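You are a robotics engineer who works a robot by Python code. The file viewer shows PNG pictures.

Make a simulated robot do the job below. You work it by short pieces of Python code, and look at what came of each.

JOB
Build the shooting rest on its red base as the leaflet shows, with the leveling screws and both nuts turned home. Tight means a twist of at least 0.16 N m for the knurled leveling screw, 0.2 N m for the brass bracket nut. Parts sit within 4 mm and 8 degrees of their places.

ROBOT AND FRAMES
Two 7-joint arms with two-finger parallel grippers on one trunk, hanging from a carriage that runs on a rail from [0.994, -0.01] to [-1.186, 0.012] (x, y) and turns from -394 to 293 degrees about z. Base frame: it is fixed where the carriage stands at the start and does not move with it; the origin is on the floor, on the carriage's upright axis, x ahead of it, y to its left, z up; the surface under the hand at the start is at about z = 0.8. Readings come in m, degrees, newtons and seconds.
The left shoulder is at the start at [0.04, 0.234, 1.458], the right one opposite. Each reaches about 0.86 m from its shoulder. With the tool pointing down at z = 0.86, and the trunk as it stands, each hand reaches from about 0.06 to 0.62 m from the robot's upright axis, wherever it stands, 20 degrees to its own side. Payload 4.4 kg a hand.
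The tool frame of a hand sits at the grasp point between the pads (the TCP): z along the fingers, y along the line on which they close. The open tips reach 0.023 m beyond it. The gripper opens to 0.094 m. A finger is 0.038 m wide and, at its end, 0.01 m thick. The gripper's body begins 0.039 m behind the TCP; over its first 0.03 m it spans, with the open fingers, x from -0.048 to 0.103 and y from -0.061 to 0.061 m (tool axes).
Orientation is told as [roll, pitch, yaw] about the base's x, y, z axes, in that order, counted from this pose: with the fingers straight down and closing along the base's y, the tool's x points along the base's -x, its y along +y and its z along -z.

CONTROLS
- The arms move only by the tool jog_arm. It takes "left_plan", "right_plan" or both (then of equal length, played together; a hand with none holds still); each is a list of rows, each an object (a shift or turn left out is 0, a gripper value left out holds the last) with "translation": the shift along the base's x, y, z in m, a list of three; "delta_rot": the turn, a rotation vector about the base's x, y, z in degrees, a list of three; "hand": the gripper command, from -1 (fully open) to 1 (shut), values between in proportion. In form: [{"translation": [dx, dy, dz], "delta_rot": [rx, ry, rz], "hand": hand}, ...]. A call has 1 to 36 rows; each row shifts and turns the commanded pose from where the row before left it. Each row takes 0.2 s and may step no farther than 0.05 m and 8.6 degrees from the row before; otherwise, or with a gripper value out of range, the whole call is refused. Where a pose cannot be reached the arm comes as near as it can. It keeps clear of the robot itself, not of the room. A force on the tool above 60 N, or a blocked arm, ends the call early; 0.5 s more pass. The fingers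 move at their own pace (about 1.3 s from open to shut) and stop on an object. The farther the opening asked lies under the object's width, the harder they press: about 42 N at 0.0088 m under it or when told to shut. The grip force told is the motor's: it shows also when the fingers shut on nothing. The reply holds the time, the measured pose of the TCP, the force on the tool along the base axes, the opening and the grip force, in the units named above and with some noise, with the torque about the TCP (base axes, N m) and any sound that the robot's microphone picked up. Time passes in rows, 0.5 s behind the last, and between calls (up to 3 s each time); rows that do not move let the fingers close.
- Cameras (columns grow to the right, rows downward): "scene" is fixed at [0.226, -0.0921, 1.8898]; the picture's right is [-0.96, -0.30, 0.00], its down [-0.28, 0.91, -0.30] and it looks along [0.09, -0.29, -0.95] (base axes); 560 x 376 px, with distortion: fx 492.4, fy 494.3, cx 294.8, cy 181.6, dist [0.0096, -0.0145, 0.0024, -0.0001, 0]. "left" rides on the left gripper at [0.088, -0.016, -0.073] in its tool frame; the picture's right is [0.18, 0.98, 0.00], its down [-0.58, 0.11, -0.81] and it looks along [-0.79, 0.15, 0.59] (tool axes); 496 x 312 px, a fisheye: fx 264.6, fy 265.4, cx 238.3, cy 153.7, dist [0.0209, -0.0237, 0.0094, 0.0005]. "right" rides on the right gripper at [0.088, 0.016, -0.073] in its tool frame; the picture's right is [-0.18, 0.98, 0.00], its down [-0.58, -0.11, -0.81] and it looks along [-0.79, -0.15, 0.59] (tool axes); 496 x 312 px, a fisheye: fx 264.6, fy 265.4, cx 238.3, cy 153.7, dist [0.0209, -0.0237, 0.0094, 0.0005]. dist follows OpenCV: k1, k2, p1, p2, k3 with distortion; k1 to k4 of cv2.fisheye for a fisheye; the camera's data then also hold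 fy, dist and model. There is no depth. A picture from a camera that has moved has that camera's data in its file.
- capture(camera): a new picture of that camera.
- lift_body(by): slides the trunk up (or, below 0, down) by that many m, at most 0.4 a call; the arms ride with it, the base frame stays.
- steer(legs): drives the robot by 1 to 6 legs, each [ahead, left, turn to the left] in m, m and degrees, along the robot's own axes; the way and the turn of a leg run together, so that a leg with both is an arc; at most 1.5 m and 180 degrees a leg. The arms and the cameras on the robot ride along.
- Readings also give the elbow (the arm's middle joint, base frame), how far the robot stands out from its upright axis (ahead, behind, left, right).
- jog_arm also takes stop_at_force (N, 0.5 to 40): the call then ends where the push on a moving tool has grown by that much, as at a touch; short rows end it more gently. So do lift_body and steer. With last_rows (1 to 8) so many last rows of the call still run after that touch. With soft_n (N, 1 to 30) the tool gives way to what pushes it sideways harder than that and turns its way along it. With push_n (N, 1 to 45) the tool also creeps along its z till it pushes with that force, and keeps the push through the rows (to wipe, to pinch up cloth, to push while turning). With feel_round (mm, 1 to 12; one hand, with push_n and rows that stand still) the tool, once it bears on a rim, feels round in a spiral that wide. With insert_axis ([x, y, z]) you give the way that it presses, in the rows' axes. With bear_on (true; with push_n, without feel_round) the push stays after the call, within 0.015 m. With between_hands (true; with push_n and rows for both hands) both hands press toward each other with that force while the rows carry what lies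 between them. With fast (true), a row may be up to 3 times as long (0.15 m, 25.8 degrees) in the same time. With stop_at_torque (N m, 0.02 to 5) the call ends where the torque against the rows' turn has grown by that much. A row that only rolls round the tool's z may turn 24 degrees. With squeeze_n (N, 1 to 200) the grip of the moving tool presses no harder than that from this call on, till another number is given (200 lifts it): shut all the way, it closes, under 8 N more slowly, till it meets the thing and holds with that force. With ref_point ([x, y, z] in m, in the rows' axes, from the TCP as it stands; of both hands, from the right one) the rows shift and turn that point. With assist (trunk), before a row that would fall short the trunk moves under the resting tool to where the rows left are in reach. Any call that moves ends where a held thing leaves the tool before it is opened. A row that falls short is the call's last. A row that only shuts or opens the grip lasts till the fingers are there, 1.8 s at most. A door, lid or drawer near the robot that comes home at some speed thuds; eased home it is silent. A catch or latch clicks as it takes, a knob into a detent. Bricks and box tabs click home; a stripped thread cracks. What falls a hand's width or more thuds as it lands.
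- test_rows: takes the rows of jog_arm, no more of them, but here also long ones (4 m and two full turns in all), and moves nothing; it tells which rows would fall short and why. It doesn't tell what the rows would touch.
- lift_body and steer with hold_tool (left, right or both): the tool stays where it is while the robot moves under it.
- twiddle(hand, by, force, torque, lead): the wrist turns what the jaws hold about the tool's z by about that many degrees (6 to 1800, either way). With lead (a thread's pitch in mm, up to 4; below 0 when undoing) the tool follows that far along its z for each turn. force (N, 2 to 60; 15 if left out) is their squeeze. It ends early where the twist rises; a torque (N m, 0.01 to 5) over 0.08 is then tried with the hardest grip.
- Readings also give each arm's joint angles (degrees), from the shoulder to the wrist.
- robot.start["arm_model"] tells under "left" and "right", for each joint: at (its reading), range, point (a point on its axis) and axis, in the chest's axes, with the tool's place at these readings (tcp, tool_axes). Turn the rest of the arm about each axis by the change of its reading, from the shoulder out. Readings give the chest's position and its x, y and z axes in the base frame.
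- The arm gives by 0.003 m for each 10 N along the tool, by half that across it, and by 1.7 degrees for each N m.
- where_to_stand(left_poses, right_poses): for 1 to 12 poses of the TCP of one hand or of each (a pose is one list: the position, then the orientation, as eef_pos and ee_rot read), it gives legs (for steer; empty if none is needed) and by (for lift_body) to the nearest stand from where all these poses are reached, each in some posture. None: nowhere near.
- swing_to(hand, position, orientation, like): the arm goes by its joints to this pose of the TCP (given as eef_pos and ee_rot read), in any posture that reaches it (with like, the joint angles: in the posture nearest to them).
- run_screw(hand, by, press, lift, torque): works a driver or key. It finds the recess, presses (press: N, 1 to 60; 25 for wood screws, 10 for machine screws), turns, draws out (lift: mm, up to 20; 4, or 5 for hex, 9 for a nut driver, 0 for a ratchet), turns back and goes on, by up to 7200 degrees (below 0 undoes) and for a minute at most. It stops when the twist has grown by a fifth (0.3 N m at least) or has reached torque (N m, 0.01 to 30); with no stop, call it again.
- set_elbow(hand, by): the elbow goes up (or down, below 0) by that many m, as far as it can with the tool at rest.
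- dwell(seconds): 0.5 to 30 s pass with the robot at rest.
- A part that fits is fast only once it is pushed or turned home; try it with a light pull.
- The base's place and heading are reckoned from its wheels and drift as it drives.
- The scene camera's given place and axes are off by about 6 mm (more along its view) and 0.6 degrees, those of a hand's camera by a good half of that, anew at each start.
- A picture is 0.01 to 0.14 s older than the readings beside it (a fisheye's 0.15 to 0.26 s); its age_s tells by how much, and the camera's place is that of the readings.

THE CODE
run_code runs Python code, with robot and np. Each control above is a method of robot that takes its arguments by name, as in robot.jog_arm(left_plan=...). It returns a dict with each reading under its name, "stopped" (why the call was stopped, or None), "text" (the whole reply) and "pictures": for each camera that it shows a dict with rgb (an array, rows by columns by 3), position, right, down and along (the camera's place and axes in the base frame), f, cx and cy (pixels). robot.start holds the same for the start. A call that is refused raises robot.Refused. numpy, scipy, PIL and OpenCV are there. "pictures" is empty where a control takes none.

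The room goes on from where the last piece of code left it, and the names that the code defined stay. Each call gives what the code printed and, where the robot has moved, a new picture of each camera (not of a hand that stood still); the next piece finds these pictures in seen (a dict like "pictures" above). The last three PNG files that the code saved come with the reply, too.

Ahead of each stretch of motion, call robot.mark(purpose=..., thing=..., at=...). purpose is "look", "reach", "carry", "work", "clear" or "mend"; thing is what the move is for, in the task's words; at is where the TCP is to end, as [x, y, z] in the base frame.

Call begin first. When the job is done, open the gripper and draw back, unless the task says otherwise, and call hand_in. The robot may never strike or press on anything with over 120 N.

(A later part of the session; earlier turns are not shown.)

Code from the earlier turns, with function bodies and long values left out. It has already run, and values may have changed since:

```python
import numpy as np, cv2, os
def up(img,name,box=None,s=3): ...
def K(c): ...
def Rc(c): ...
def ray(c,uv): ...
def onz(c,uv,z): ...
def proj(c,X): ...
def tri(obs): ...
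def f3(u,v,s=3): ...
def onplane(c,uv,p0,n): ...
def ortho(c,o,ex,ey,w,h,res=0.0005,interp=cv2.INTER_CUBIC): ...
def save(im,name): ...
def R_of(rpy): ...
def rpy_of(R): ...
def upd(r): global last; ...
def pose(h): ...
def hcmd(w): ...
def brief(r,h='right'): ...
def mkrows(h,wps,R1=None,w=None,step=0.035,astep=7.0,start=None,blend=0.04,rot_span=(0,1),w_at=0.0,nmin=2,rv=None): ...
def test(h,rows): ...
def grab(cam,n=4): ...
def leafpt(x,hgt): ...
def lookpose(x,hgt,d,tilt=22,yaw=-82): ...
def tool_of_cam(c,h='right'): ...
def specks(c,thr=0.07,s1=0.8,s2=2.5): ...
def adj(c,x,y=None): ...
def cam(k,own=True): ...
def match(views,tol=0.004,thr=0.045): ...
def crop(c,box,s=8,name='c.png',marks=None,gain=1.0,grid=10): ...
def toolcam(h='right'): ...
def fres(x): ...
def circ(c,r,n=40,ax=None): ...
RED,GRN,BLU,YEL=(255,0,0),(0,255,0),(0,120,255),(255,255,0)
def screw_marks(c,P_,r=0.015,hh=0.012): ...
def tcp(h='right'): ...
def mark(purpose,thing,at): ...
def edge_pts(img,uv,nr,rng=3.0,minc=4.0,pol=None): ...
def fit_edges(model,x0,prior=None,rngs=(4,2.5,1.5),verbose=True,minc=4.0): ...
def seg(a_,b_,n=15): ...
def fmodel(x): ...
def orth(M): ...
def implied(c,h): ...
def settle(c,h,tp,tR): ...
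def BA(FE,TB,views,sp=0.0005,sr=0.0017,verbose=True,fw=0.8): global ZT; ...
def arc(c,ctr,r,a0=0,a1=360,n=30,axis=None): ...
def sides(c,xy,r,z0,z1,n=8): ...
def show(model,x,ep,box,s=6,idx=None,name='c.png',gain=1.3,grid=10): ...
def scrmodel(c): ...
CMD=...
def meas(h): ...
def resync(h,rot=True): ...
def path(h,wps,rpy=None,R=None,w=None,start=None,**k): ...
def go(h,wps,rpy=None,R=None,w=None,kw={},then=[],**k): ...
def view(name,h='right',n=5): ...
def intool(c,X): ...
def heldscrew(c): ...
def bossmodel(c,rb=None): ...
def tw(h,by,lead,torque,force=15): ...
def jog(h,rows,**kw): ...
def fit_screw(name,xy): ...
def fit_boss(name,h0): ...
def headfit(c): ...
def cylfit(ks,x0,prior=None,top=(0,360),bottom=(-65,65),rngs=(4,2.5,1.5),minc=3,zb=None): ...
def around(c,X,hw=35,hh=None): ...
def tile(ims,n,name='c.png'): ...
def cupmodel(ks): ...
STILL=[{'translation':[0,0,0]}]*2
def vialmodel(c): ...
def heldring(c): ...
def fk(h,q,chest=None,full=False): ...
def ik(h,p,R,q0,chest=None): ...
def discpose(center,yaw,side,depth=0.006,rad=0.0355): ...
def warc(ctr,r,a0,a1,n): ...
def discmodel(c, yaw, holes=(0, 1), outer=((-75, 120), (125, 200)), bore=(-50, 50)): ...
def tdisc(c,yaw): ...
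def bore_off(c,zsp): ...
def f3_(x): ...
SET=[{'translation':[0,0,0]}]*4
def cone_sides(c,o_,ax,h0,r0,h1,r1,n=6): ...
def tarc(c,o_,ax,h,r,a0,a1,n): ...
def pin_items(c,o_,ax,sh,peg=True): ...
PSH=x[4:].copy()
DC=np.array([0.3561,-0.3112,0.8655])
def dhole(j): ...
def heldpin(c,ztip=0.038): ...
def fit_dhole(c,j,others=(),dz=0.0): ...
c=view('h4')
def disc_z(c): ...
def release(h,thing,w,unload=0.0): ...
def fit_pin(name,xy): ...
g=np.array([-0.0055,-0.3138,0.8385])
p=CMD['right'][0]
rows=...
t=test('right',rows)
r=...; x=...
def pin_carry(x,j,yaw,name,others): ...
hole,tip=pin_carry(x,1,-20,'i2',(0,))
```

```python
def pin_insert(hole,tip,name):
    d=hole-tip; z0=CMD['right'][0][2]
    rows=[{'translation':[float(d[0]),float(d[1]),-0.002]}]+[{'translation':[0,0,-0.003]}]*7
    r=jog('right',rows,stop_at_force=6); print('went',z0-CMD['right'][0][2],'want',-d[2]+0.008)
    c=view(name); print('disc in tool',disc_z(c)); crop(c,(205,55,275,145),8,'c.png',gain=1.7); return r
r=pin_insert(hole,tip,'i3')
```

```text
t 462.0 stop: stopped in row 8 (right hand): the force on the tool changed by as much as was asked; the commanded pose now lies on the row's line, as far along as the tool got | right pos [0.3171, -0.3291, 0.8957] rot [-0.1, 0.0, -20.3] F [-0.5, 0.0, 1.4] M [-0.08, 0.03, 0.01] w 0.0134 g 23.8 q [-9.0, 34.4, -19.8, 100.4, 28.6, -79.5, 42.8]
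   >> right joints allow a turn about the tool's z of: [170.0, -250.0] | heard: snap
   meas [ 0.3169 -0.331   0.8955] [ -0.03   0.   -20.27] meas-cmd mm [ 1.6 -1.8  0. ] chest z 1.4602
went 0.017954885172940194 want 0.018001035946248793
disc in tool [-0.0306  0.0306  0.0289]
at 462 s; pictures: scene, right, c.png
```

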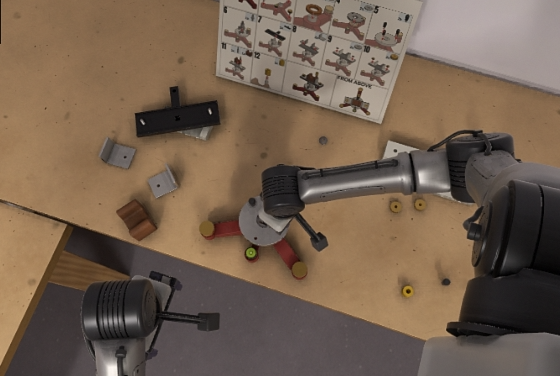

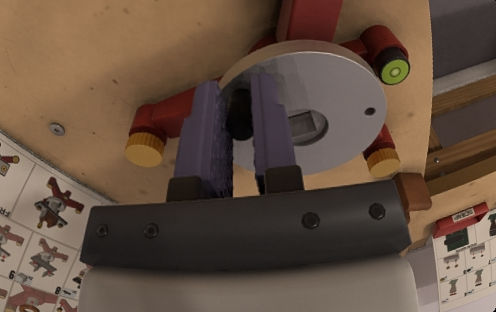

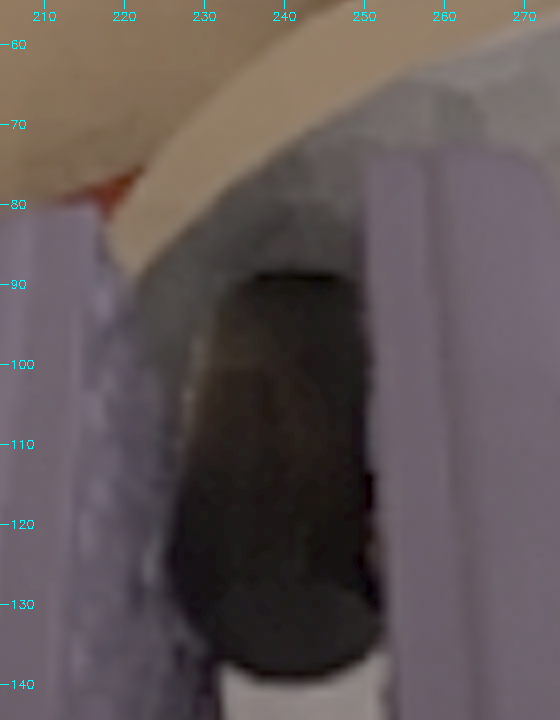

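```python
release('right','black pin',0.034)
g=np.array([-0.0478,-0.3088,0.839]); p=CMD['right'][0]
mark('reach','black pin',g)
rows=path('right',[p+[0,0,0.05],g+[0.02,0,0.085],g+[0,0,0.03]],rpy=[0,0,-20],blend=0.04,step=0.042)+SET
r=jog('right',rows); x=fit_pin('j1',g[:2])
```

```text
t 462.7 stop: None | right pos [0.3172, -0.3292, 0.8957] rot [-0.1, 0.0, -20.3] F [-0.1, 0.4, 0.2] M [-0.01, 0.01, -0.01] w 0.0344 g 0.0 q [-9.0, 34.4, -19.8, 100.4, 28.6, -79.5, 42.8]
   >> right joints allow a turn about the tool's z of: [170.0, -250.0]
   meas [ 0.317  -0.3311  0.8956] [ -0.04  -0.   -20.27] meas-cmd mm [ 1.7 -1.9  0. ] chest z 1.4602
t 466.2 stop: None | right pos [-0.0475, -0.3098, 0.8701] rot [0.0, 0.0, -20.3] F [0.0, 0.5, -0.1] M [0.02, 0.01, 0.01] w 0.0344 g 0.0 q [-60.9, 33.2, -15.7, 112.5, 1.5, -46.7, 55.5]
   >> right joints allow a turn about the tool's z of: [120.0, -320.0]
   meas [-0.0471 -0.3096  0.8698] [  0.06   0.04 -20.27] meas-cmd mm [ 0.7 -0.8  0.8] chest z 1.4593
fit [-0.0478 -0.3081  0.8002] sd [0.31 0.18 0.5 ] n [9, 12, 7, 4, 6] med px 0.0976016095690299
in tool [0.0002 0.0006 0.0688]
at 466 s; pictures: scene, right, c.png
```

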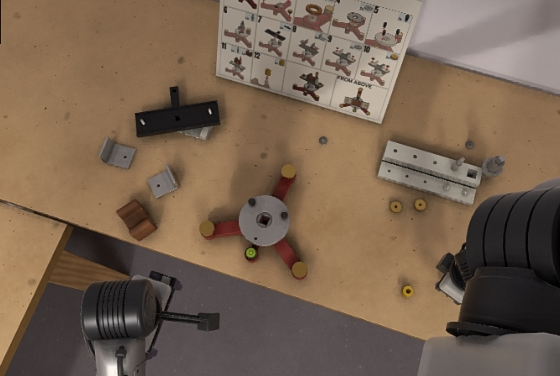

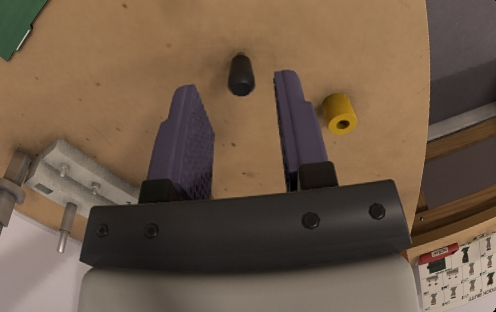

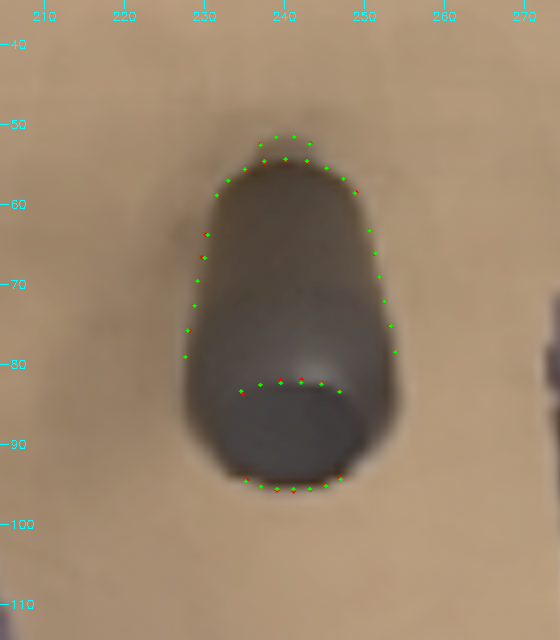

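```python
hole,tip=pin_carry(x,0,-50,'j2',())
```

```text
t 470.0 stop: None | right pos [-0.0478, -0.3083, 0.8376] rot [0.0, 0.0, -20.3] F [0.0, -0.5, 0.0] M [0.01, 0.02, -0.02] w 0.0136 g 25.2 q [-57.0, 31.4, -17.3, 106.2, 1.7, -44.0, 54.4]
   >> right joints allow a turn about the tool's z of: [120.0, -330.0]
   meas [-0.0476 -0.3084  0.8384] [  0.02  -0.   -20.2 ] meas-cmd mm [ 0.2 -0.2  0.2] chest z 1.4593
t 474.1 stop: None | right pos [0.3614, -0.2696, 0.9135] rot [0.0, 0.1, -50.5] F [1.1, 0.1, -0.5] M [0.04, 0.03, -0.02] w 0.0136 g 25.3 q [-3.9, 19.1, -13.9, 99.1, 17.6, -90.4, 66.6]
   >> right joints allow a turn about the tool's z of: [110.0, -310.0]
   meas [ 0.3619 -0.2692  0.9133] [  0.06   0.09 -50.55] meas-cmd mm [ 1.  -1.2 -0.2] chest z 1.461
fit [ 0.3607 -0.2681  0.0154 -0.001 ] sd [0.18 0.17 9.14 7.41] n [11, 9, 4] med px 0.0972610386594806
fit [ 0.3549 -0.3116  0.8657  1.4687] sd [0.07 0.2  0.24 4.28] n [12, 45] med px 0.16532145925661526
fit [ 0.3594 -0.2687  0.0034] sd [0.08 0.1  0.06] n [16] med px 0.09904736993267767
phase 84.1524626304761 hole by disc [ 0.3594 -0.2684  0.8657] by itself [ 0.3594 -0.2687  0.0034]
tool: tip [ 0.     -0.0002  0.038 ] hole [ 0.0003 -0.0016  0.0478] hole-tip [-0.0013 -0.0006 -0.0098]
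at 474 s; pictures: scene, right, c.png
```

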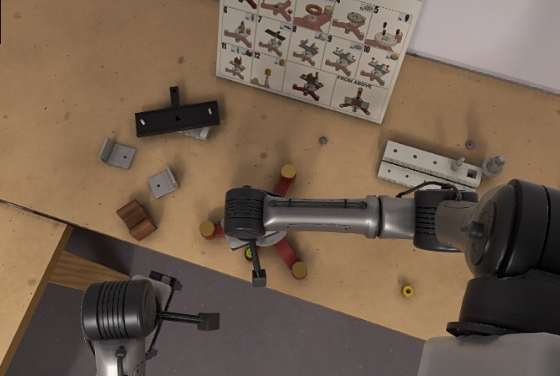

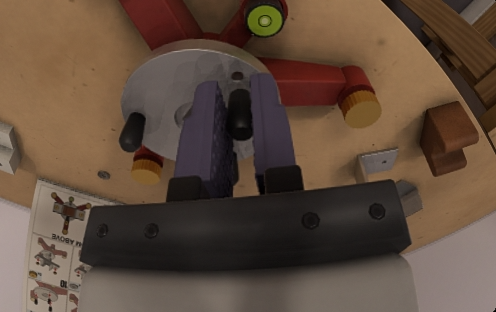

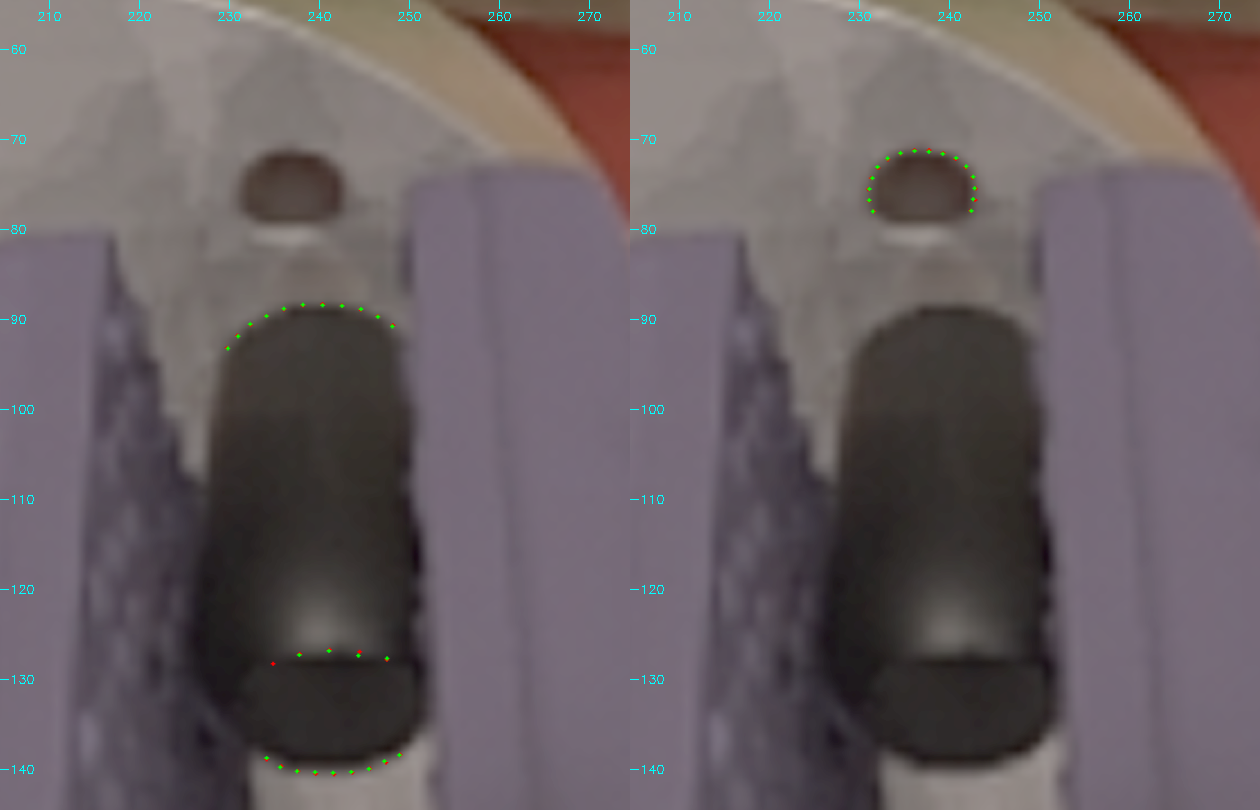

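```python
r=pin_insert(hole,tip,'j3'); view('S7','scene')
po=np.array([-0.10,-0.60,0.85])
ims=[]
for k in ('a1','f3','j1','h1','g1','S7'):
    c=cam(k); ims.append(crop(c,around(c,po,45 if k!='S7' else 27),6 if k!='S7' else 10,None,[(proj(c,np.array([[*po[:2],z] for z in np.arange(0.8,0.921,0.02)])),GRN)],gain=1.3))
tile(ims,3,'d.png')
```

```text
t 476.4 stop: stopped in row 8 (right hand): the force on the tool changed by as much as was asked; the commanded pose now lies on the row's line, as far along as the tool got | right pos [0.3608, -0.2691, 0.8961] rot [0.1, 0.1, -50.5] F [-0.2, 0.2, 0.4] M [0.06, -0.05, -0.02] w 0.0136 g 24.8 q [-4.0, 18.6, -14.2, 96.4, 17.1, -87.6, 66.0]
   >> right joints allow a turn about the tool's z of: [110.0, -310.0] | heard: snap
   meas [ 0.3612 -0.2693  0.8958] [  0.17   0.09 -50.53] meas-cmd mm [ 1.6 -0.6  0. ] chest z 1.461
went 0.017692876750430186 want 0.01783405167943885
disc in tool [-0.0295 -0.0292  0.0287]
at 476 s; pictures: scene, right, c.png, d.png
```

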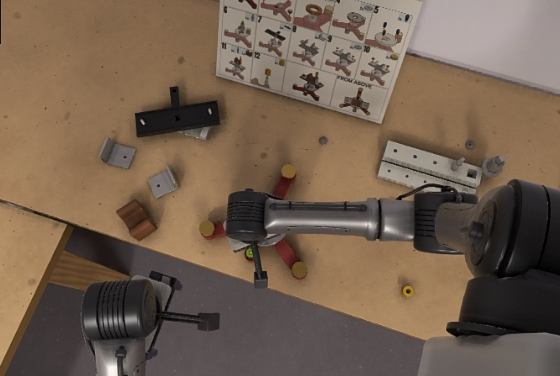

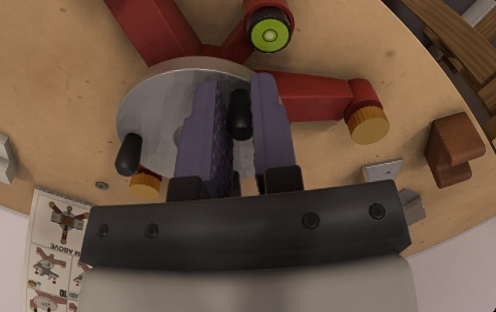

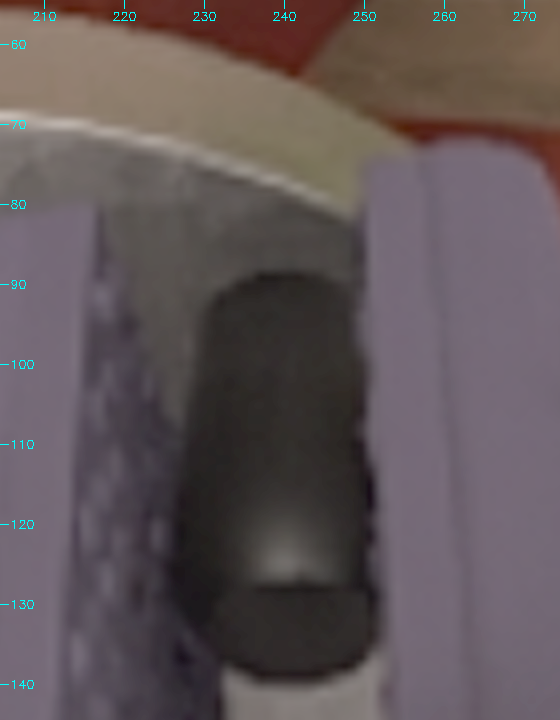

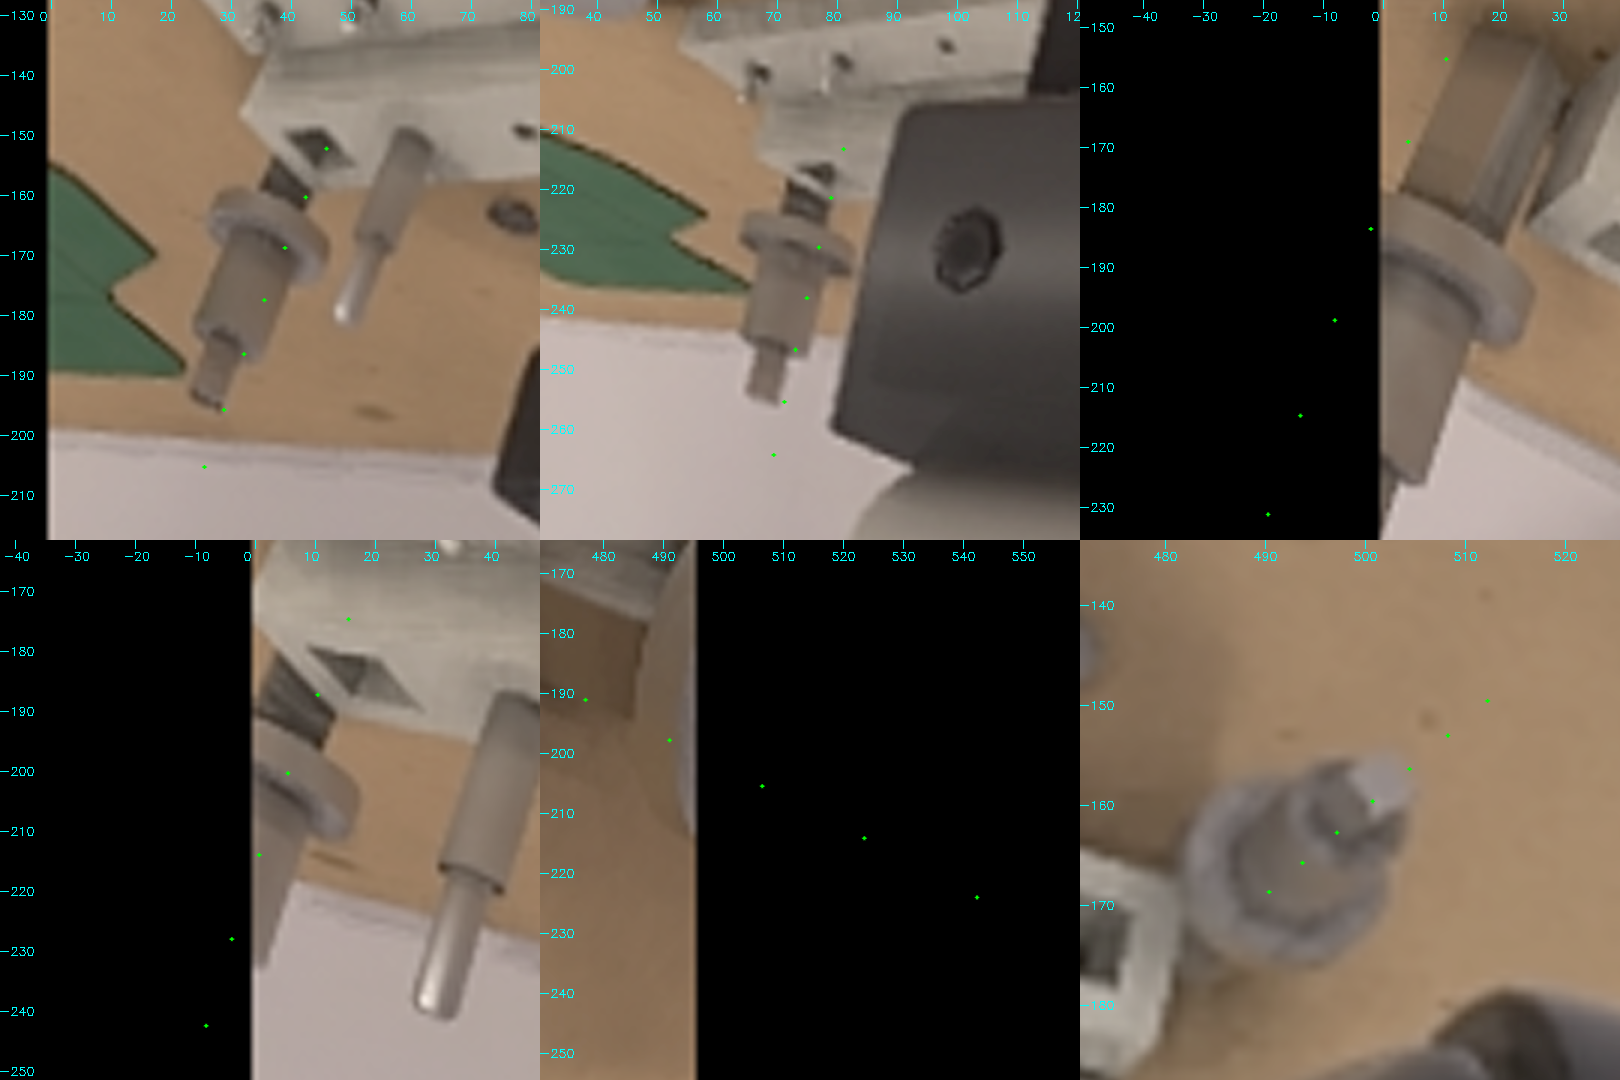

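```python
Pt,e=tri([(cam('a1'),(26.2,193.6)),(cam('f3'),(67.6,255.0)),(cam('S7'),(501.7,158.3))]); print('post top',Pt,e)
Sp,e=tri([(cam('a1'),(49.0,180.3)),(cam('h1'),(30.2,239.8)),(cam('S7'),f3(1387,478)),(cam('j1'),(62.3,250.5))]); print('stop pin top',Sp,e)
def post_marks(c,xy,sh):
    zf0,zf1,rf,zc,rc,zt=sh
    return [(proj(c,circ([*xy,zf0],rf,24)),RED),(proj(c,circ([*xy,zf1],rf,24)),GRN),(proj(c,circ([*xy,zc],rc,16)),BLU),(proj(c,np.array([[*xy,0.8],[*xy,zt]])),YEL)]
sh=(0.834,0.841,0.022,0.88,0.0125,Pt[2])
ims=[]
for k in ('a1','f3','j1','S7'):
    c=cam(k); ims.append(crop(c,around(c,[*Pt[:2],0.85],45 if k!='S7' else 27),6 if k!='S7' else 10,None,post_marks(c,Pt[:2],sh),gain=1.3))
ims.append(ortho(cam('S7'),[0.2,-0.66,0.83],[-1,0,0],[0,1,0],0.35,0.22,0.00065)); 
ims.append(crop(cam('g2'),(400,0,496,170),3,None))
tile(ims,3)
```

```text
post top [-0.0872 -0.5813  0.9048] [array([-0.4, -0.2]), array([0.4, 0.2]), array([0. , 0.1])]
stop pin top [-0.01   -0.5602  0.8899] [array([ 0.1, -0.5]), array([ 0.8, -0.5]), array([-0.5,  0.4]), array([-1.8,  1.5])]
at 476 s; pictures: c.png
```

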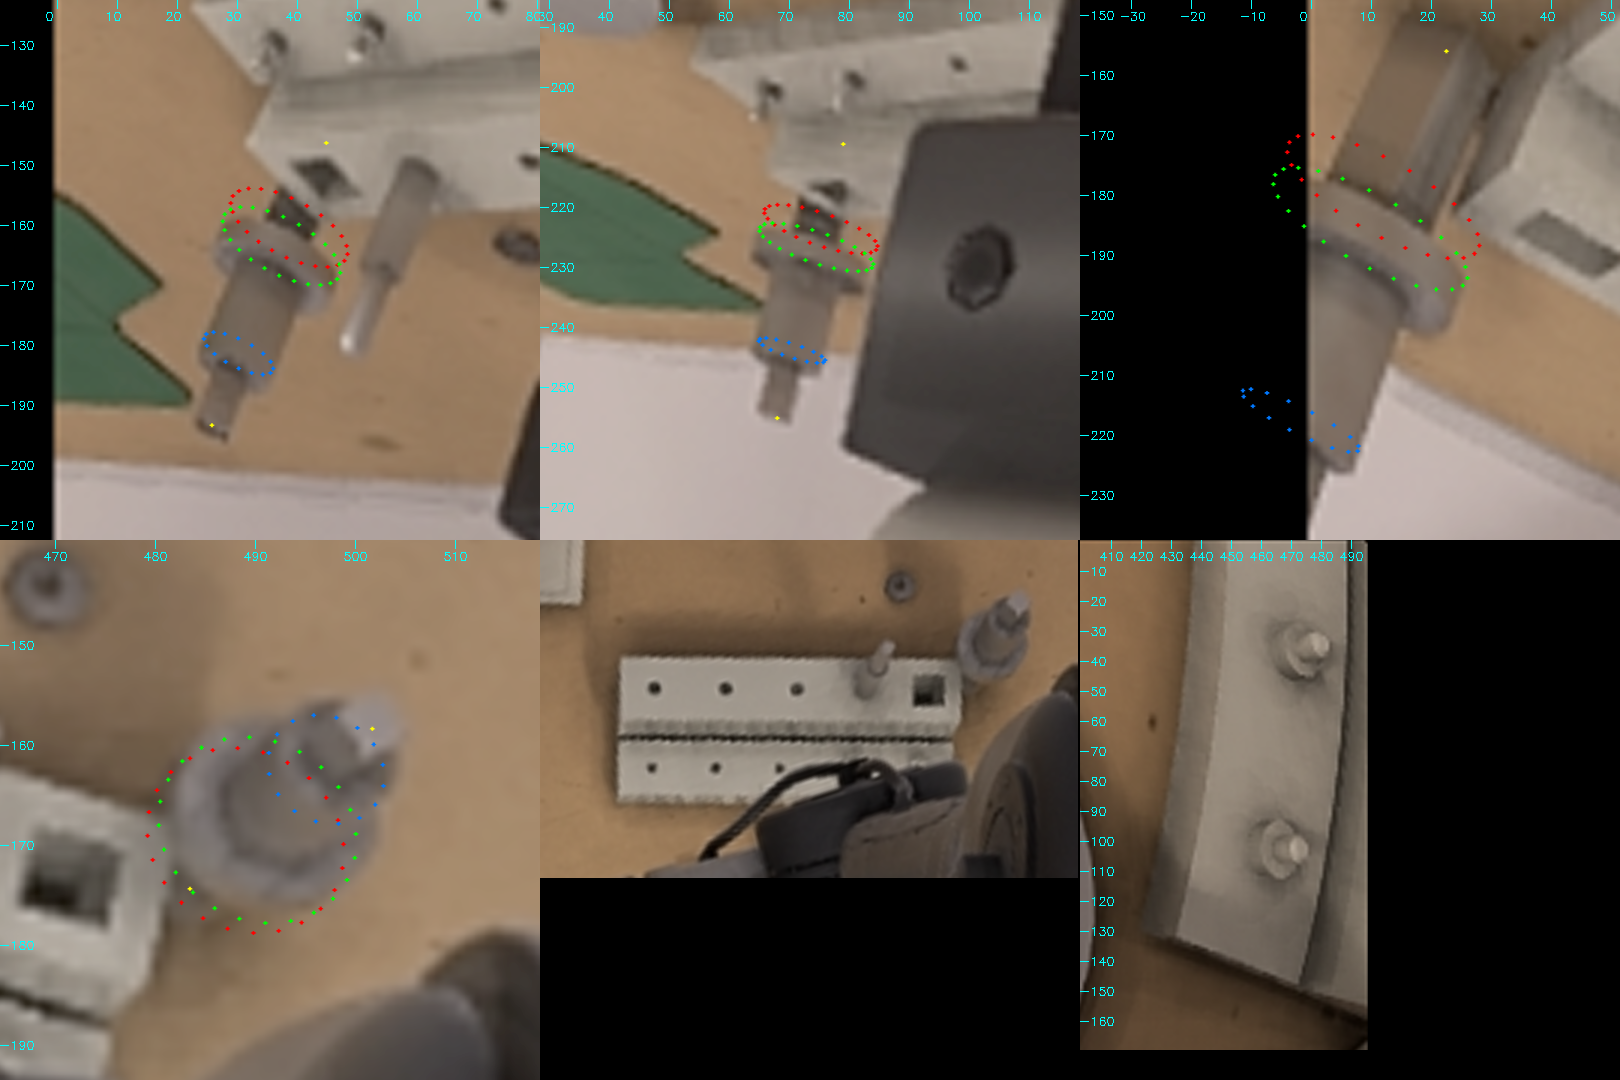

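```python
def sq_corners(xy,hs,ang):
    t=np.radians(ang+45+90*np.arange(4)); return np.array(xy)[:2]+hs*np.sqrt(2)*np.c_[np.cos(t),np.sin(t)]
def sq_edges(c,xy,hs,ang,z0,z1,n=6,which=(0,1,2)):
    cs=sq_corners(xy,hs,ang); order=np.argsort(np.linalg.norm(cs-np.array(c['position'])[:2],axis=1))
    return [(c['rgb'],c,*seg([*cs[order[i]],z0],[*cs[order[i]],z1],n)) for i in which]
c=cam('j1'); ims=[]
for ang in (0,15,30,45,60,75):
    ims.append(crop(c,(0,140,45,200),9,None,[(proj(c,it[2]),GRN) for it in sq_edges(c,Pt,0.009,ang,0.803,0.832)],gain=1.3))
ims.append(ortho(cam('S7'),[Pt[0]+0.03,Pt[1]-0.03,Pt[2]],[-1,0,0],[0,1,0],0.06,0.06,0.00015))
tile(ims,4)
```

```text
at 476 s; pictures: c.png
```

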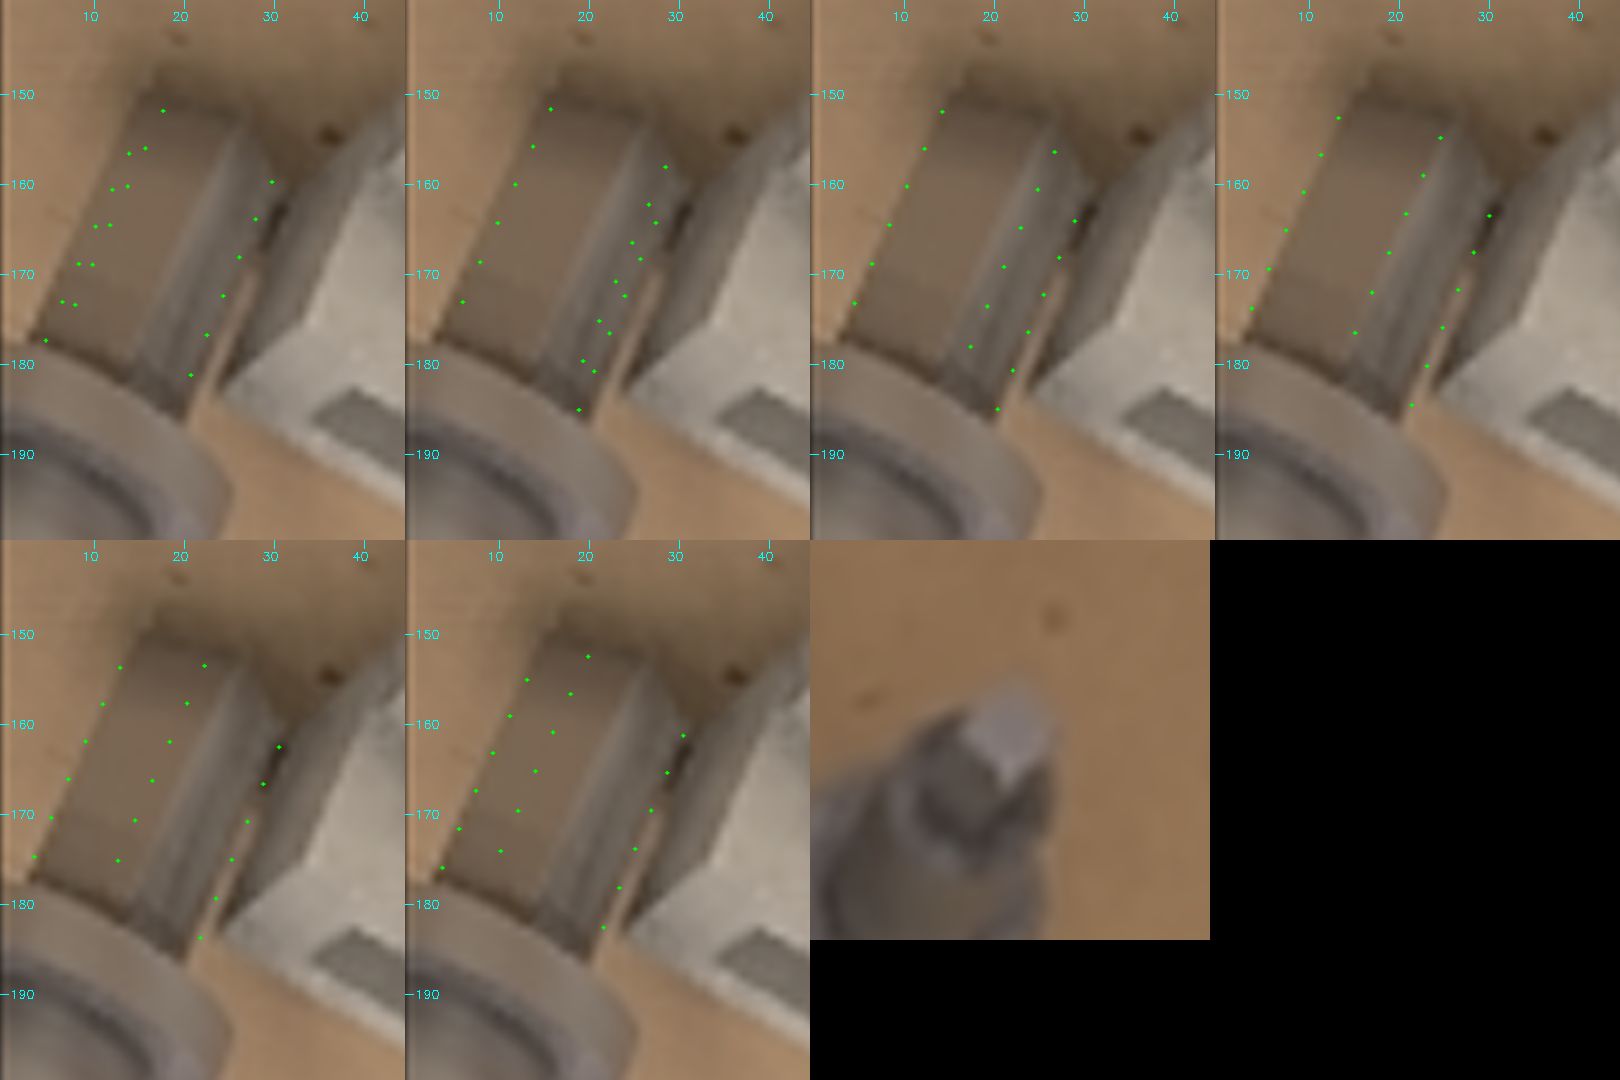

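```python
release('right','black pin',0.034)
g=np.array([Pt[0],Pt[1],0.9095]); p=CMD['right'][0]
mark('reach','centre post',g)
rows=path('right',[p+[0,0,0.06],g+[0.015,0.01,0.06],g+[0,0,0.026]],rpy=[0,0,-44],blend=0.04,step=0.042)+SET
t=test('right',rows)
if 'every row' in t['text']:
    r=jog('right',rows); c=view('k1')
    crop(c,(180,0,300,130),8,'c.png',post_marks(c,Pt[:2],(0.842,0.849,0.022,0.884,0.0125,0.905)),gain=1.3)
```

```text
t 477.3 stop: None | right pos [0.3608, -0.2691, 0.896] rot [0.1, 0.1, -50.5] F [-0.1, -0.7, 0.5] M [0.0, -0.03, -0.03] w 0.0344 g 0.1 q [-4.0, 18.6, -14.2, 96.3, 17.1, -87.6, 66.0]
   >> right joints allow a turn about the tool's z of: [110.0, -310.0]
   meas [ 0.3611 -0.2693  0.8958] [  0.17   0.09 -50.53] meas-cmd mm [ 1.5 -0.6 -0. ] chest z 1.461
21 rows: every row is in reach
t 481.6 stop: None | right pos [-0.0853, -0.5829, 0.9355] rot [-0.2, 0.1, -44.4] F [1.5, 0.2, 0.8] M [0.02, -0.01, -0.01] w 0.0344 g 0.1 q [-52.9, 10.1, 53.4, 95.3, 48.2, -70.6, -10.4]
   >> right joints allow a turn about the tool's z of: [280.0, -170.0]
   meas [-0.0854 -0.5834  0.9356] [ -0.19   0.15 -44.34] meas-cmd mm [ 1.9 -2.1  0.1] chest z 1.4613
at 482 s; pictures: scene, right, c.png
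```

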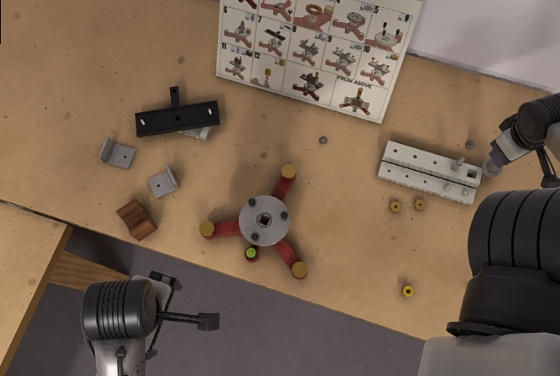

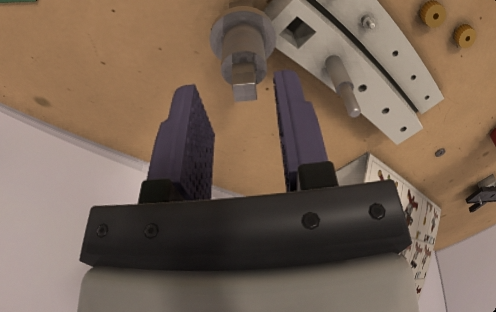

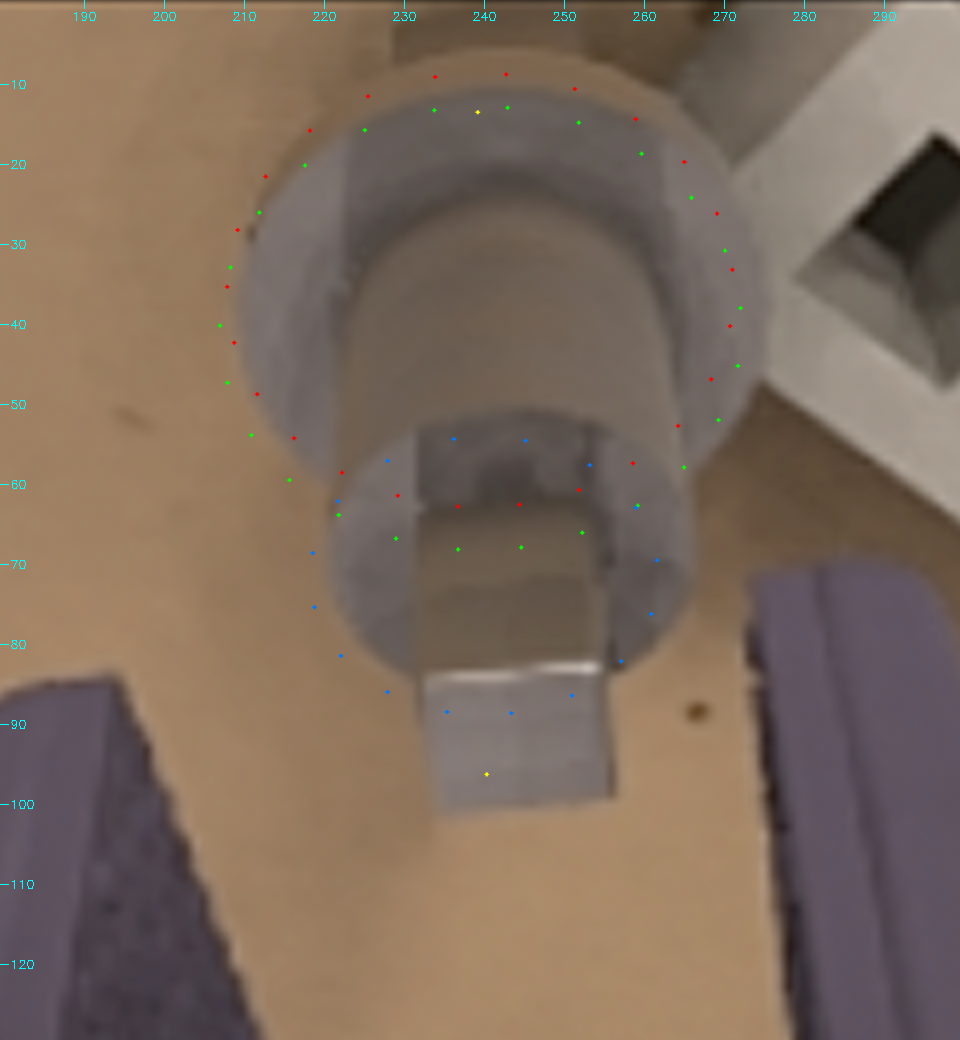

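```python
def sq_side(xy,hs,ang,z,k,n=8,m=0.2):
    cs=sq_corners(xy,hs,ang); a_,b_=np.r_[cs[k%4],z],np.r_[cs[(k+1)%4],z]; return seg(a_+m*(b_-a_),b_+m*(a_-b_),n)
def f(x):
    X,Y,ang,zt,ht,zc,rc,zf1,rf,zf0=x; img=c['rgb']; A_=np.degrees(ang); xy=[X,Y]
    out=[(img,c,*sq_side(xy,ht,A_,zt,k)) for k in (0,2,3)]   # sides facing A+90, A+270, A
    out=[(img,c,*sq_side(xy,ht,A_,zt,k)) for k in range(4)]
    out+=[(img,c,*arc(c,[X,Y,zc],rc,-140,140,24)),(img,c,*arc(c,[X,Y,zf1],rf,-130,130,30)),(img,c,*arc(c,[X,Y,zf0],rf,-50,50,12))]
    return out
x,ep=fit_edges(f,[-0.0872,-0.5785,np.radians(41),0.9048,0.006,0.884,0.0125,0.849,0.022,0.842],prior=lambda x:[(x[3]-0.9048)/0.0003],rngs=(2.5,1.5,1.2),minc=1.5)
print(np.degrees(x[2]),intool(c,[x[0],x[1],x[3]])); show(f,x,ep,(195,0,290,110),9); postx=x.copy()
```

```text
fit [-0.0872 -0.5779  0.7479  0.9048  0.0061  0.8854  0.013   0.8515  0.022   0.8432] sd [ 0.16  0.21 19.63  0.3   0.05  0.39  0.06  0.5   0.09  0.57] n [8, 8, 8, 8, 24, 30, 12] med px 0.11996422978691648
42.85403822598684 [0.0023 0.0026 0.0307]
at 482 s; pictures: c.png
```

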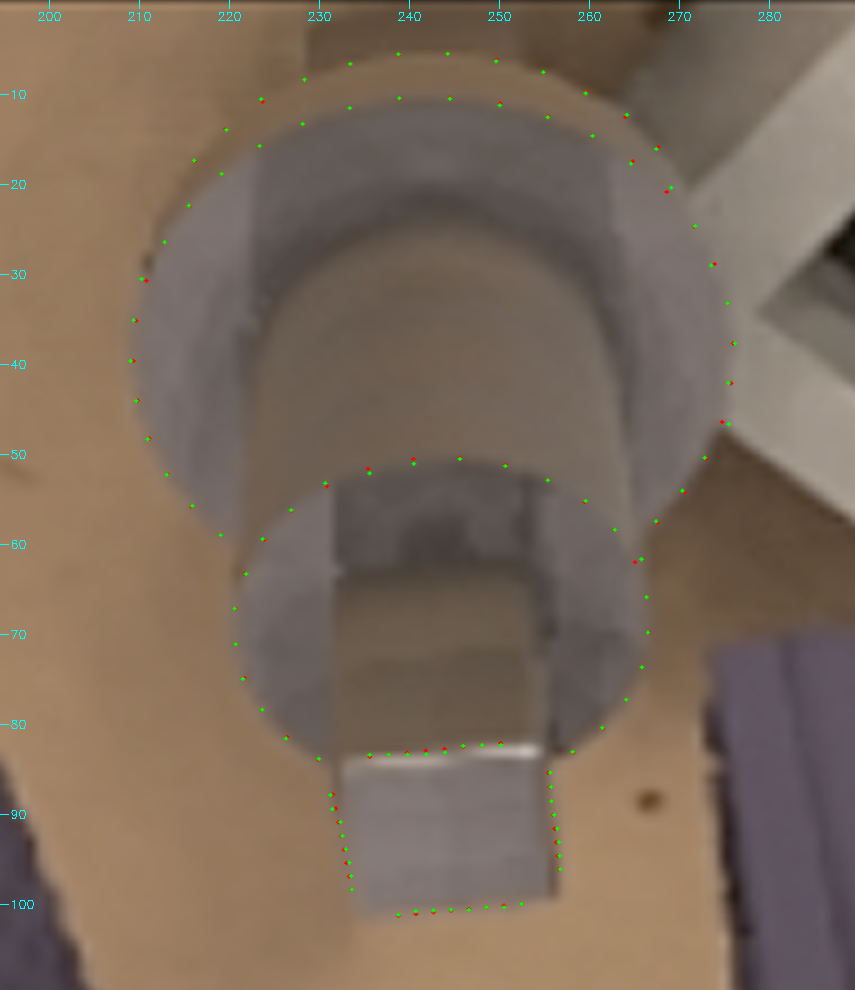

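```python
r=go('right',[x[0],x[1],0.911],rpy=[0,0,-47],step=0.012,then=STILL+[{'hand':1.0}],kw=dict(squeeze_n=40))
assert 0.008<r['right_gripper_width']<0.0135
view('k2')
hubc=np.array([0.355,-0.3112,0.8637]); p=CMD['right'][0]
mark('carry','centre post',hubc+[0,0,0.07])
rows=path('right',[p+[0,0,0.125],hubc+[0,0,0.172],hubc+[0,0,0.123]],rpy=[0,0,-6.1],blend=0.035,step=0.04,rot_span=(0.15,0.85))+SET
t=test('right',rows)
if 'every row' in t['text']:
    r=jog('right',rows); c=view('k3')
    tile([crop(cam(k),(180,0,300,160),6,None,gain=1.3) for k in ('k2','k3')],2)
```

```text
t 483.7 stop: None | right pos [-0.0858, -0.5796, 0.9099] rot [-0.1, 0.1, -47.4] F [-0.5, 0.0, 0.0] M [-0.01, -0.03, 0.0] w 0.0119 g 42.2 q [-50.3, 9.6, 52.4, 91.4, 46.6, -68.5, -9.2]
   >> right joints allow a turn about the tool's z of: [270.0, -180.0]
   meas [-0.0854 -0.5799  0.9101] [ -0.06   0.13 -47.39] meas-cmd mm [ 1.8 -2.  -0.9] chest z 1.4613
23 rows: every row is in reach
t 488.4 stop: None | right pos [0.3549, -0.3122, 0.987] rot [-0.1, -0.2, -6.5] F [-0.3, 0.4, -3.3] M [0.05, -0.01, 0.0] w 0.0119 g 41.6 q [-6.1, 18.4, -2.3, 111.1, 18.3, -103.0, 15.2]
   >> right joints allow a turn about the tool's z of: [100.0, -230.0]
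   meas [ 0.3549 -0.3123  0.9863] [-0.08 -0.23 -6.46] meas-cmd mm [-0.1 -1.1 -0.4] chest z 1.4612
at 488 s; pictures: scene, right, c.png
```

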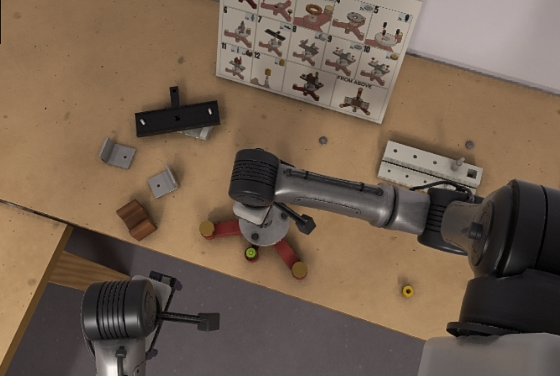

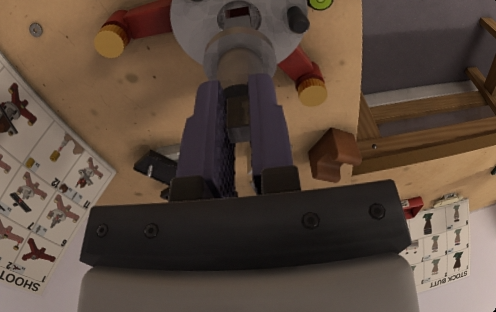

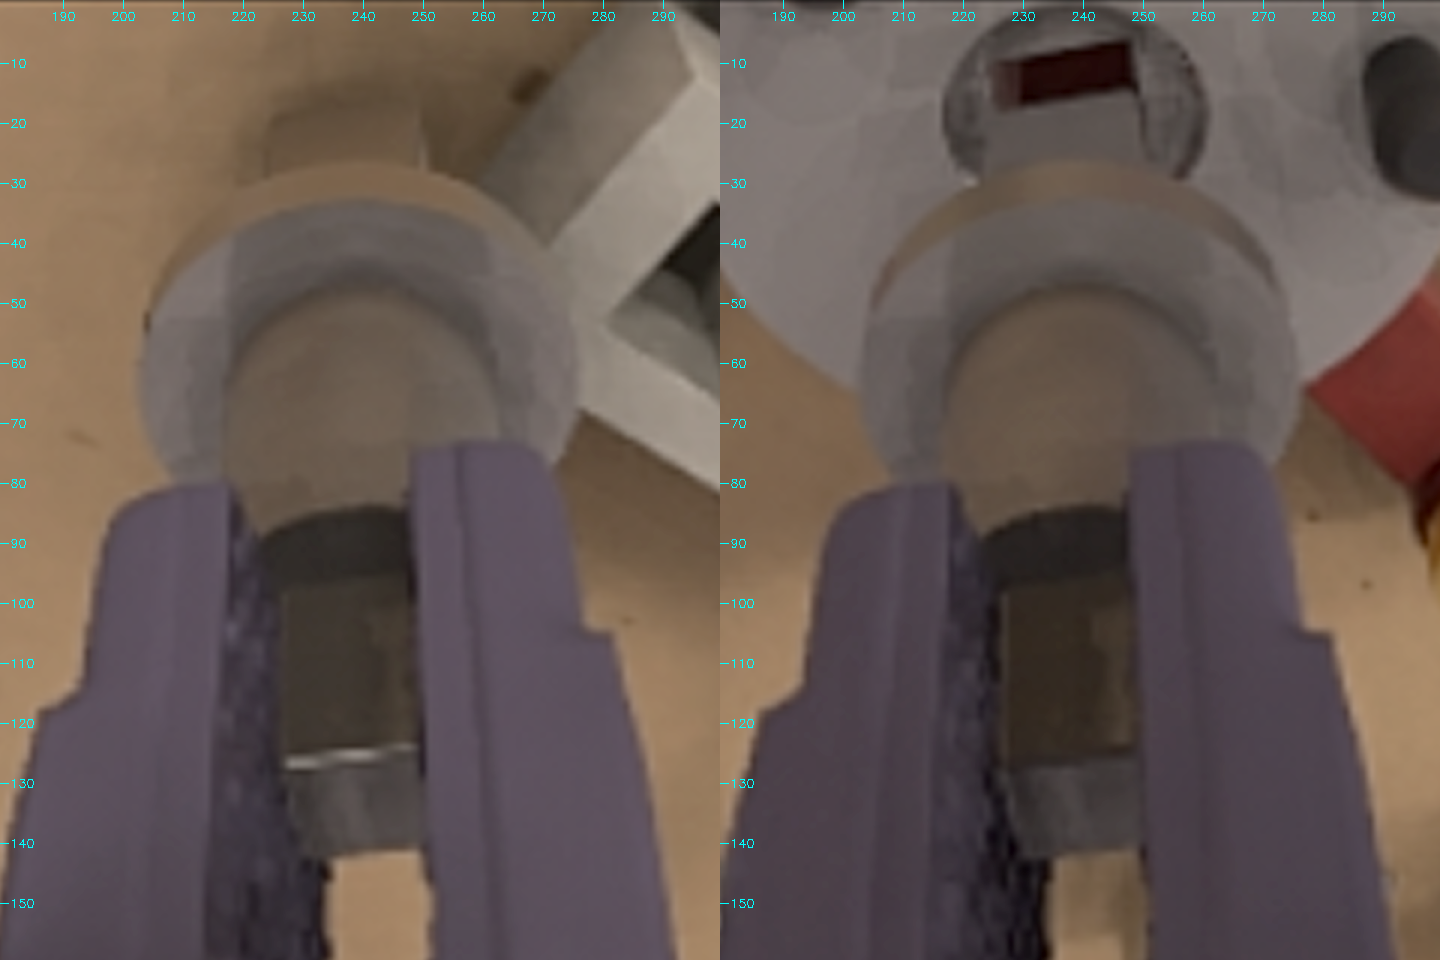

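```python
c=cam('k3'); img=c['rgb']
def f(x):
    P_,T_=warc(x[:3],0.0542,0,360,120); uv=proj(c,x[:3]*0+warc(DC,0.0542,0,360,120)[0]); ok=(uv[:,1]>3)&((uv[:,0]<198)|((uv[:,0]>279)&(uv[:,0]<300)))
    return [(img,c,P_[ok],T_[ok]),(img,c,*arc(c,x[:3],0.0168,-115,115,24))]
xd,ep=fit_edges(f,DC,rngs=(3,1.5,1.2),minc=1.5); print('disc',xd); A=show(f,xd,ep,(165,0,305,70),8,name=None,gain=1.3)
zs=xd[2]-0.002; zb=c['tp'][2]-0.1097
def f(x): return [(img,c,*sq_side(x[:2],0.0094,np.degrees(x[2]),zs,1,12,0.12)),(img,c,*sq_side(x[:2],0.0094,np.degrees(x[2]),zs,0,4,0.0)),(img,c,*sq_side(x[:2],0.0094,np.degrees(x[2]),zs,2,4,0.0))]
def f(x):
    cs=sq_corners(x[:2],0.0094,np.degrees(x[2])); P4=np.c_[cs,np.full(4,zs)]
    return [(img,c,*sq_side(x[:2],0.0094,np.degrees(x[2]),zs,1,12,0.12)),(img,c,*seg(P4[1]+0.08*(P4[0]-P4[1]),P4[1]+0.33*(P4[0]-P4[1]),5)),(img,c,*seg(P4[2]+0.08*(P4[3]-P4[2]),P4[2]+0.33*(P4[3]-P4[2]),5))]
xs,ep=fit_edges(f,[xd[0],xd[1],np.radians(-6.3)],rngs=(2,1.2),minc=1.5); print('socket',xs[:2],np.degrees(xs[2])); B=show(f,xs,ep,(210,0,266,35),16,name=None,gain=1.3)
def f(x):
    cs=sq_corners(x[:2],0.009,np.degrees(x[2]))
    return [(img,c,*sq_side(x[:2],0.009,np.degrees(x[2]),zb,1,12,0.2)),(img,c,*seg([*cs[1],zb+0.004],[*cs[1],zb+0.016],5)),(img,c,*seg([*cs[2],zb+0.004],[*cs[2],zb+0.016],5))]
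xt,ep=fit_edges(f,[xd[0],xd[1],np.radians(-6.3)],rngs=(2,1.2),minc=1.0); print('tenon',xt[:2],np.degrees(xt[2]),intool(c,[*xt[:2],zb])); C=show(f,xt,ep,(210,0,266,35),16,name=None,gain=1.3)
def f(x): return [(img,c,*arc(c,x,0.022,-100,100,30)),(img,c,*arc(c,x-[0,0,0.0083],0.022,-50,50,12))]
xf,ep=fit_edges(f,[*xt[:2],zb+0.051],rngs=(2,1.2),minc=1.0); print('flange',intool(c,xf))
tile([A,B,C],1)
```

```text
fit [ 0.3546 -0.311   0.8651] sd [0.18 0.1  0.26] n [33, 20] med px 0.11601398891004143
disc [ 0.3546 -0.311   0.8651]
fit [ 0.3547 -0.3118 -0.1043] sd [ 0.08  0.13 17.27] n [12, 5, 5] med px 0.07533301597323609
socket [ 0.3547 -0.3118] -5.977602122149354
fit [ 0.3554 -0.3116 -0.1156] sd [ 0.07  0.19 20.61] n [12, 5, 5] med px 0.06663009912991237
tenon [ 0.3554 -0.3116] -6.6243257986945405 [ 0.     -0.0002  0.1097]
fit [ 0.3552 -0.3113  0.928 ] sd [0.24 0.09 0.49] n [30, 12] med px 0.16147573980581703
flange [-0.     -0.      0.0587]
at 488 s; pictures: c.png
```

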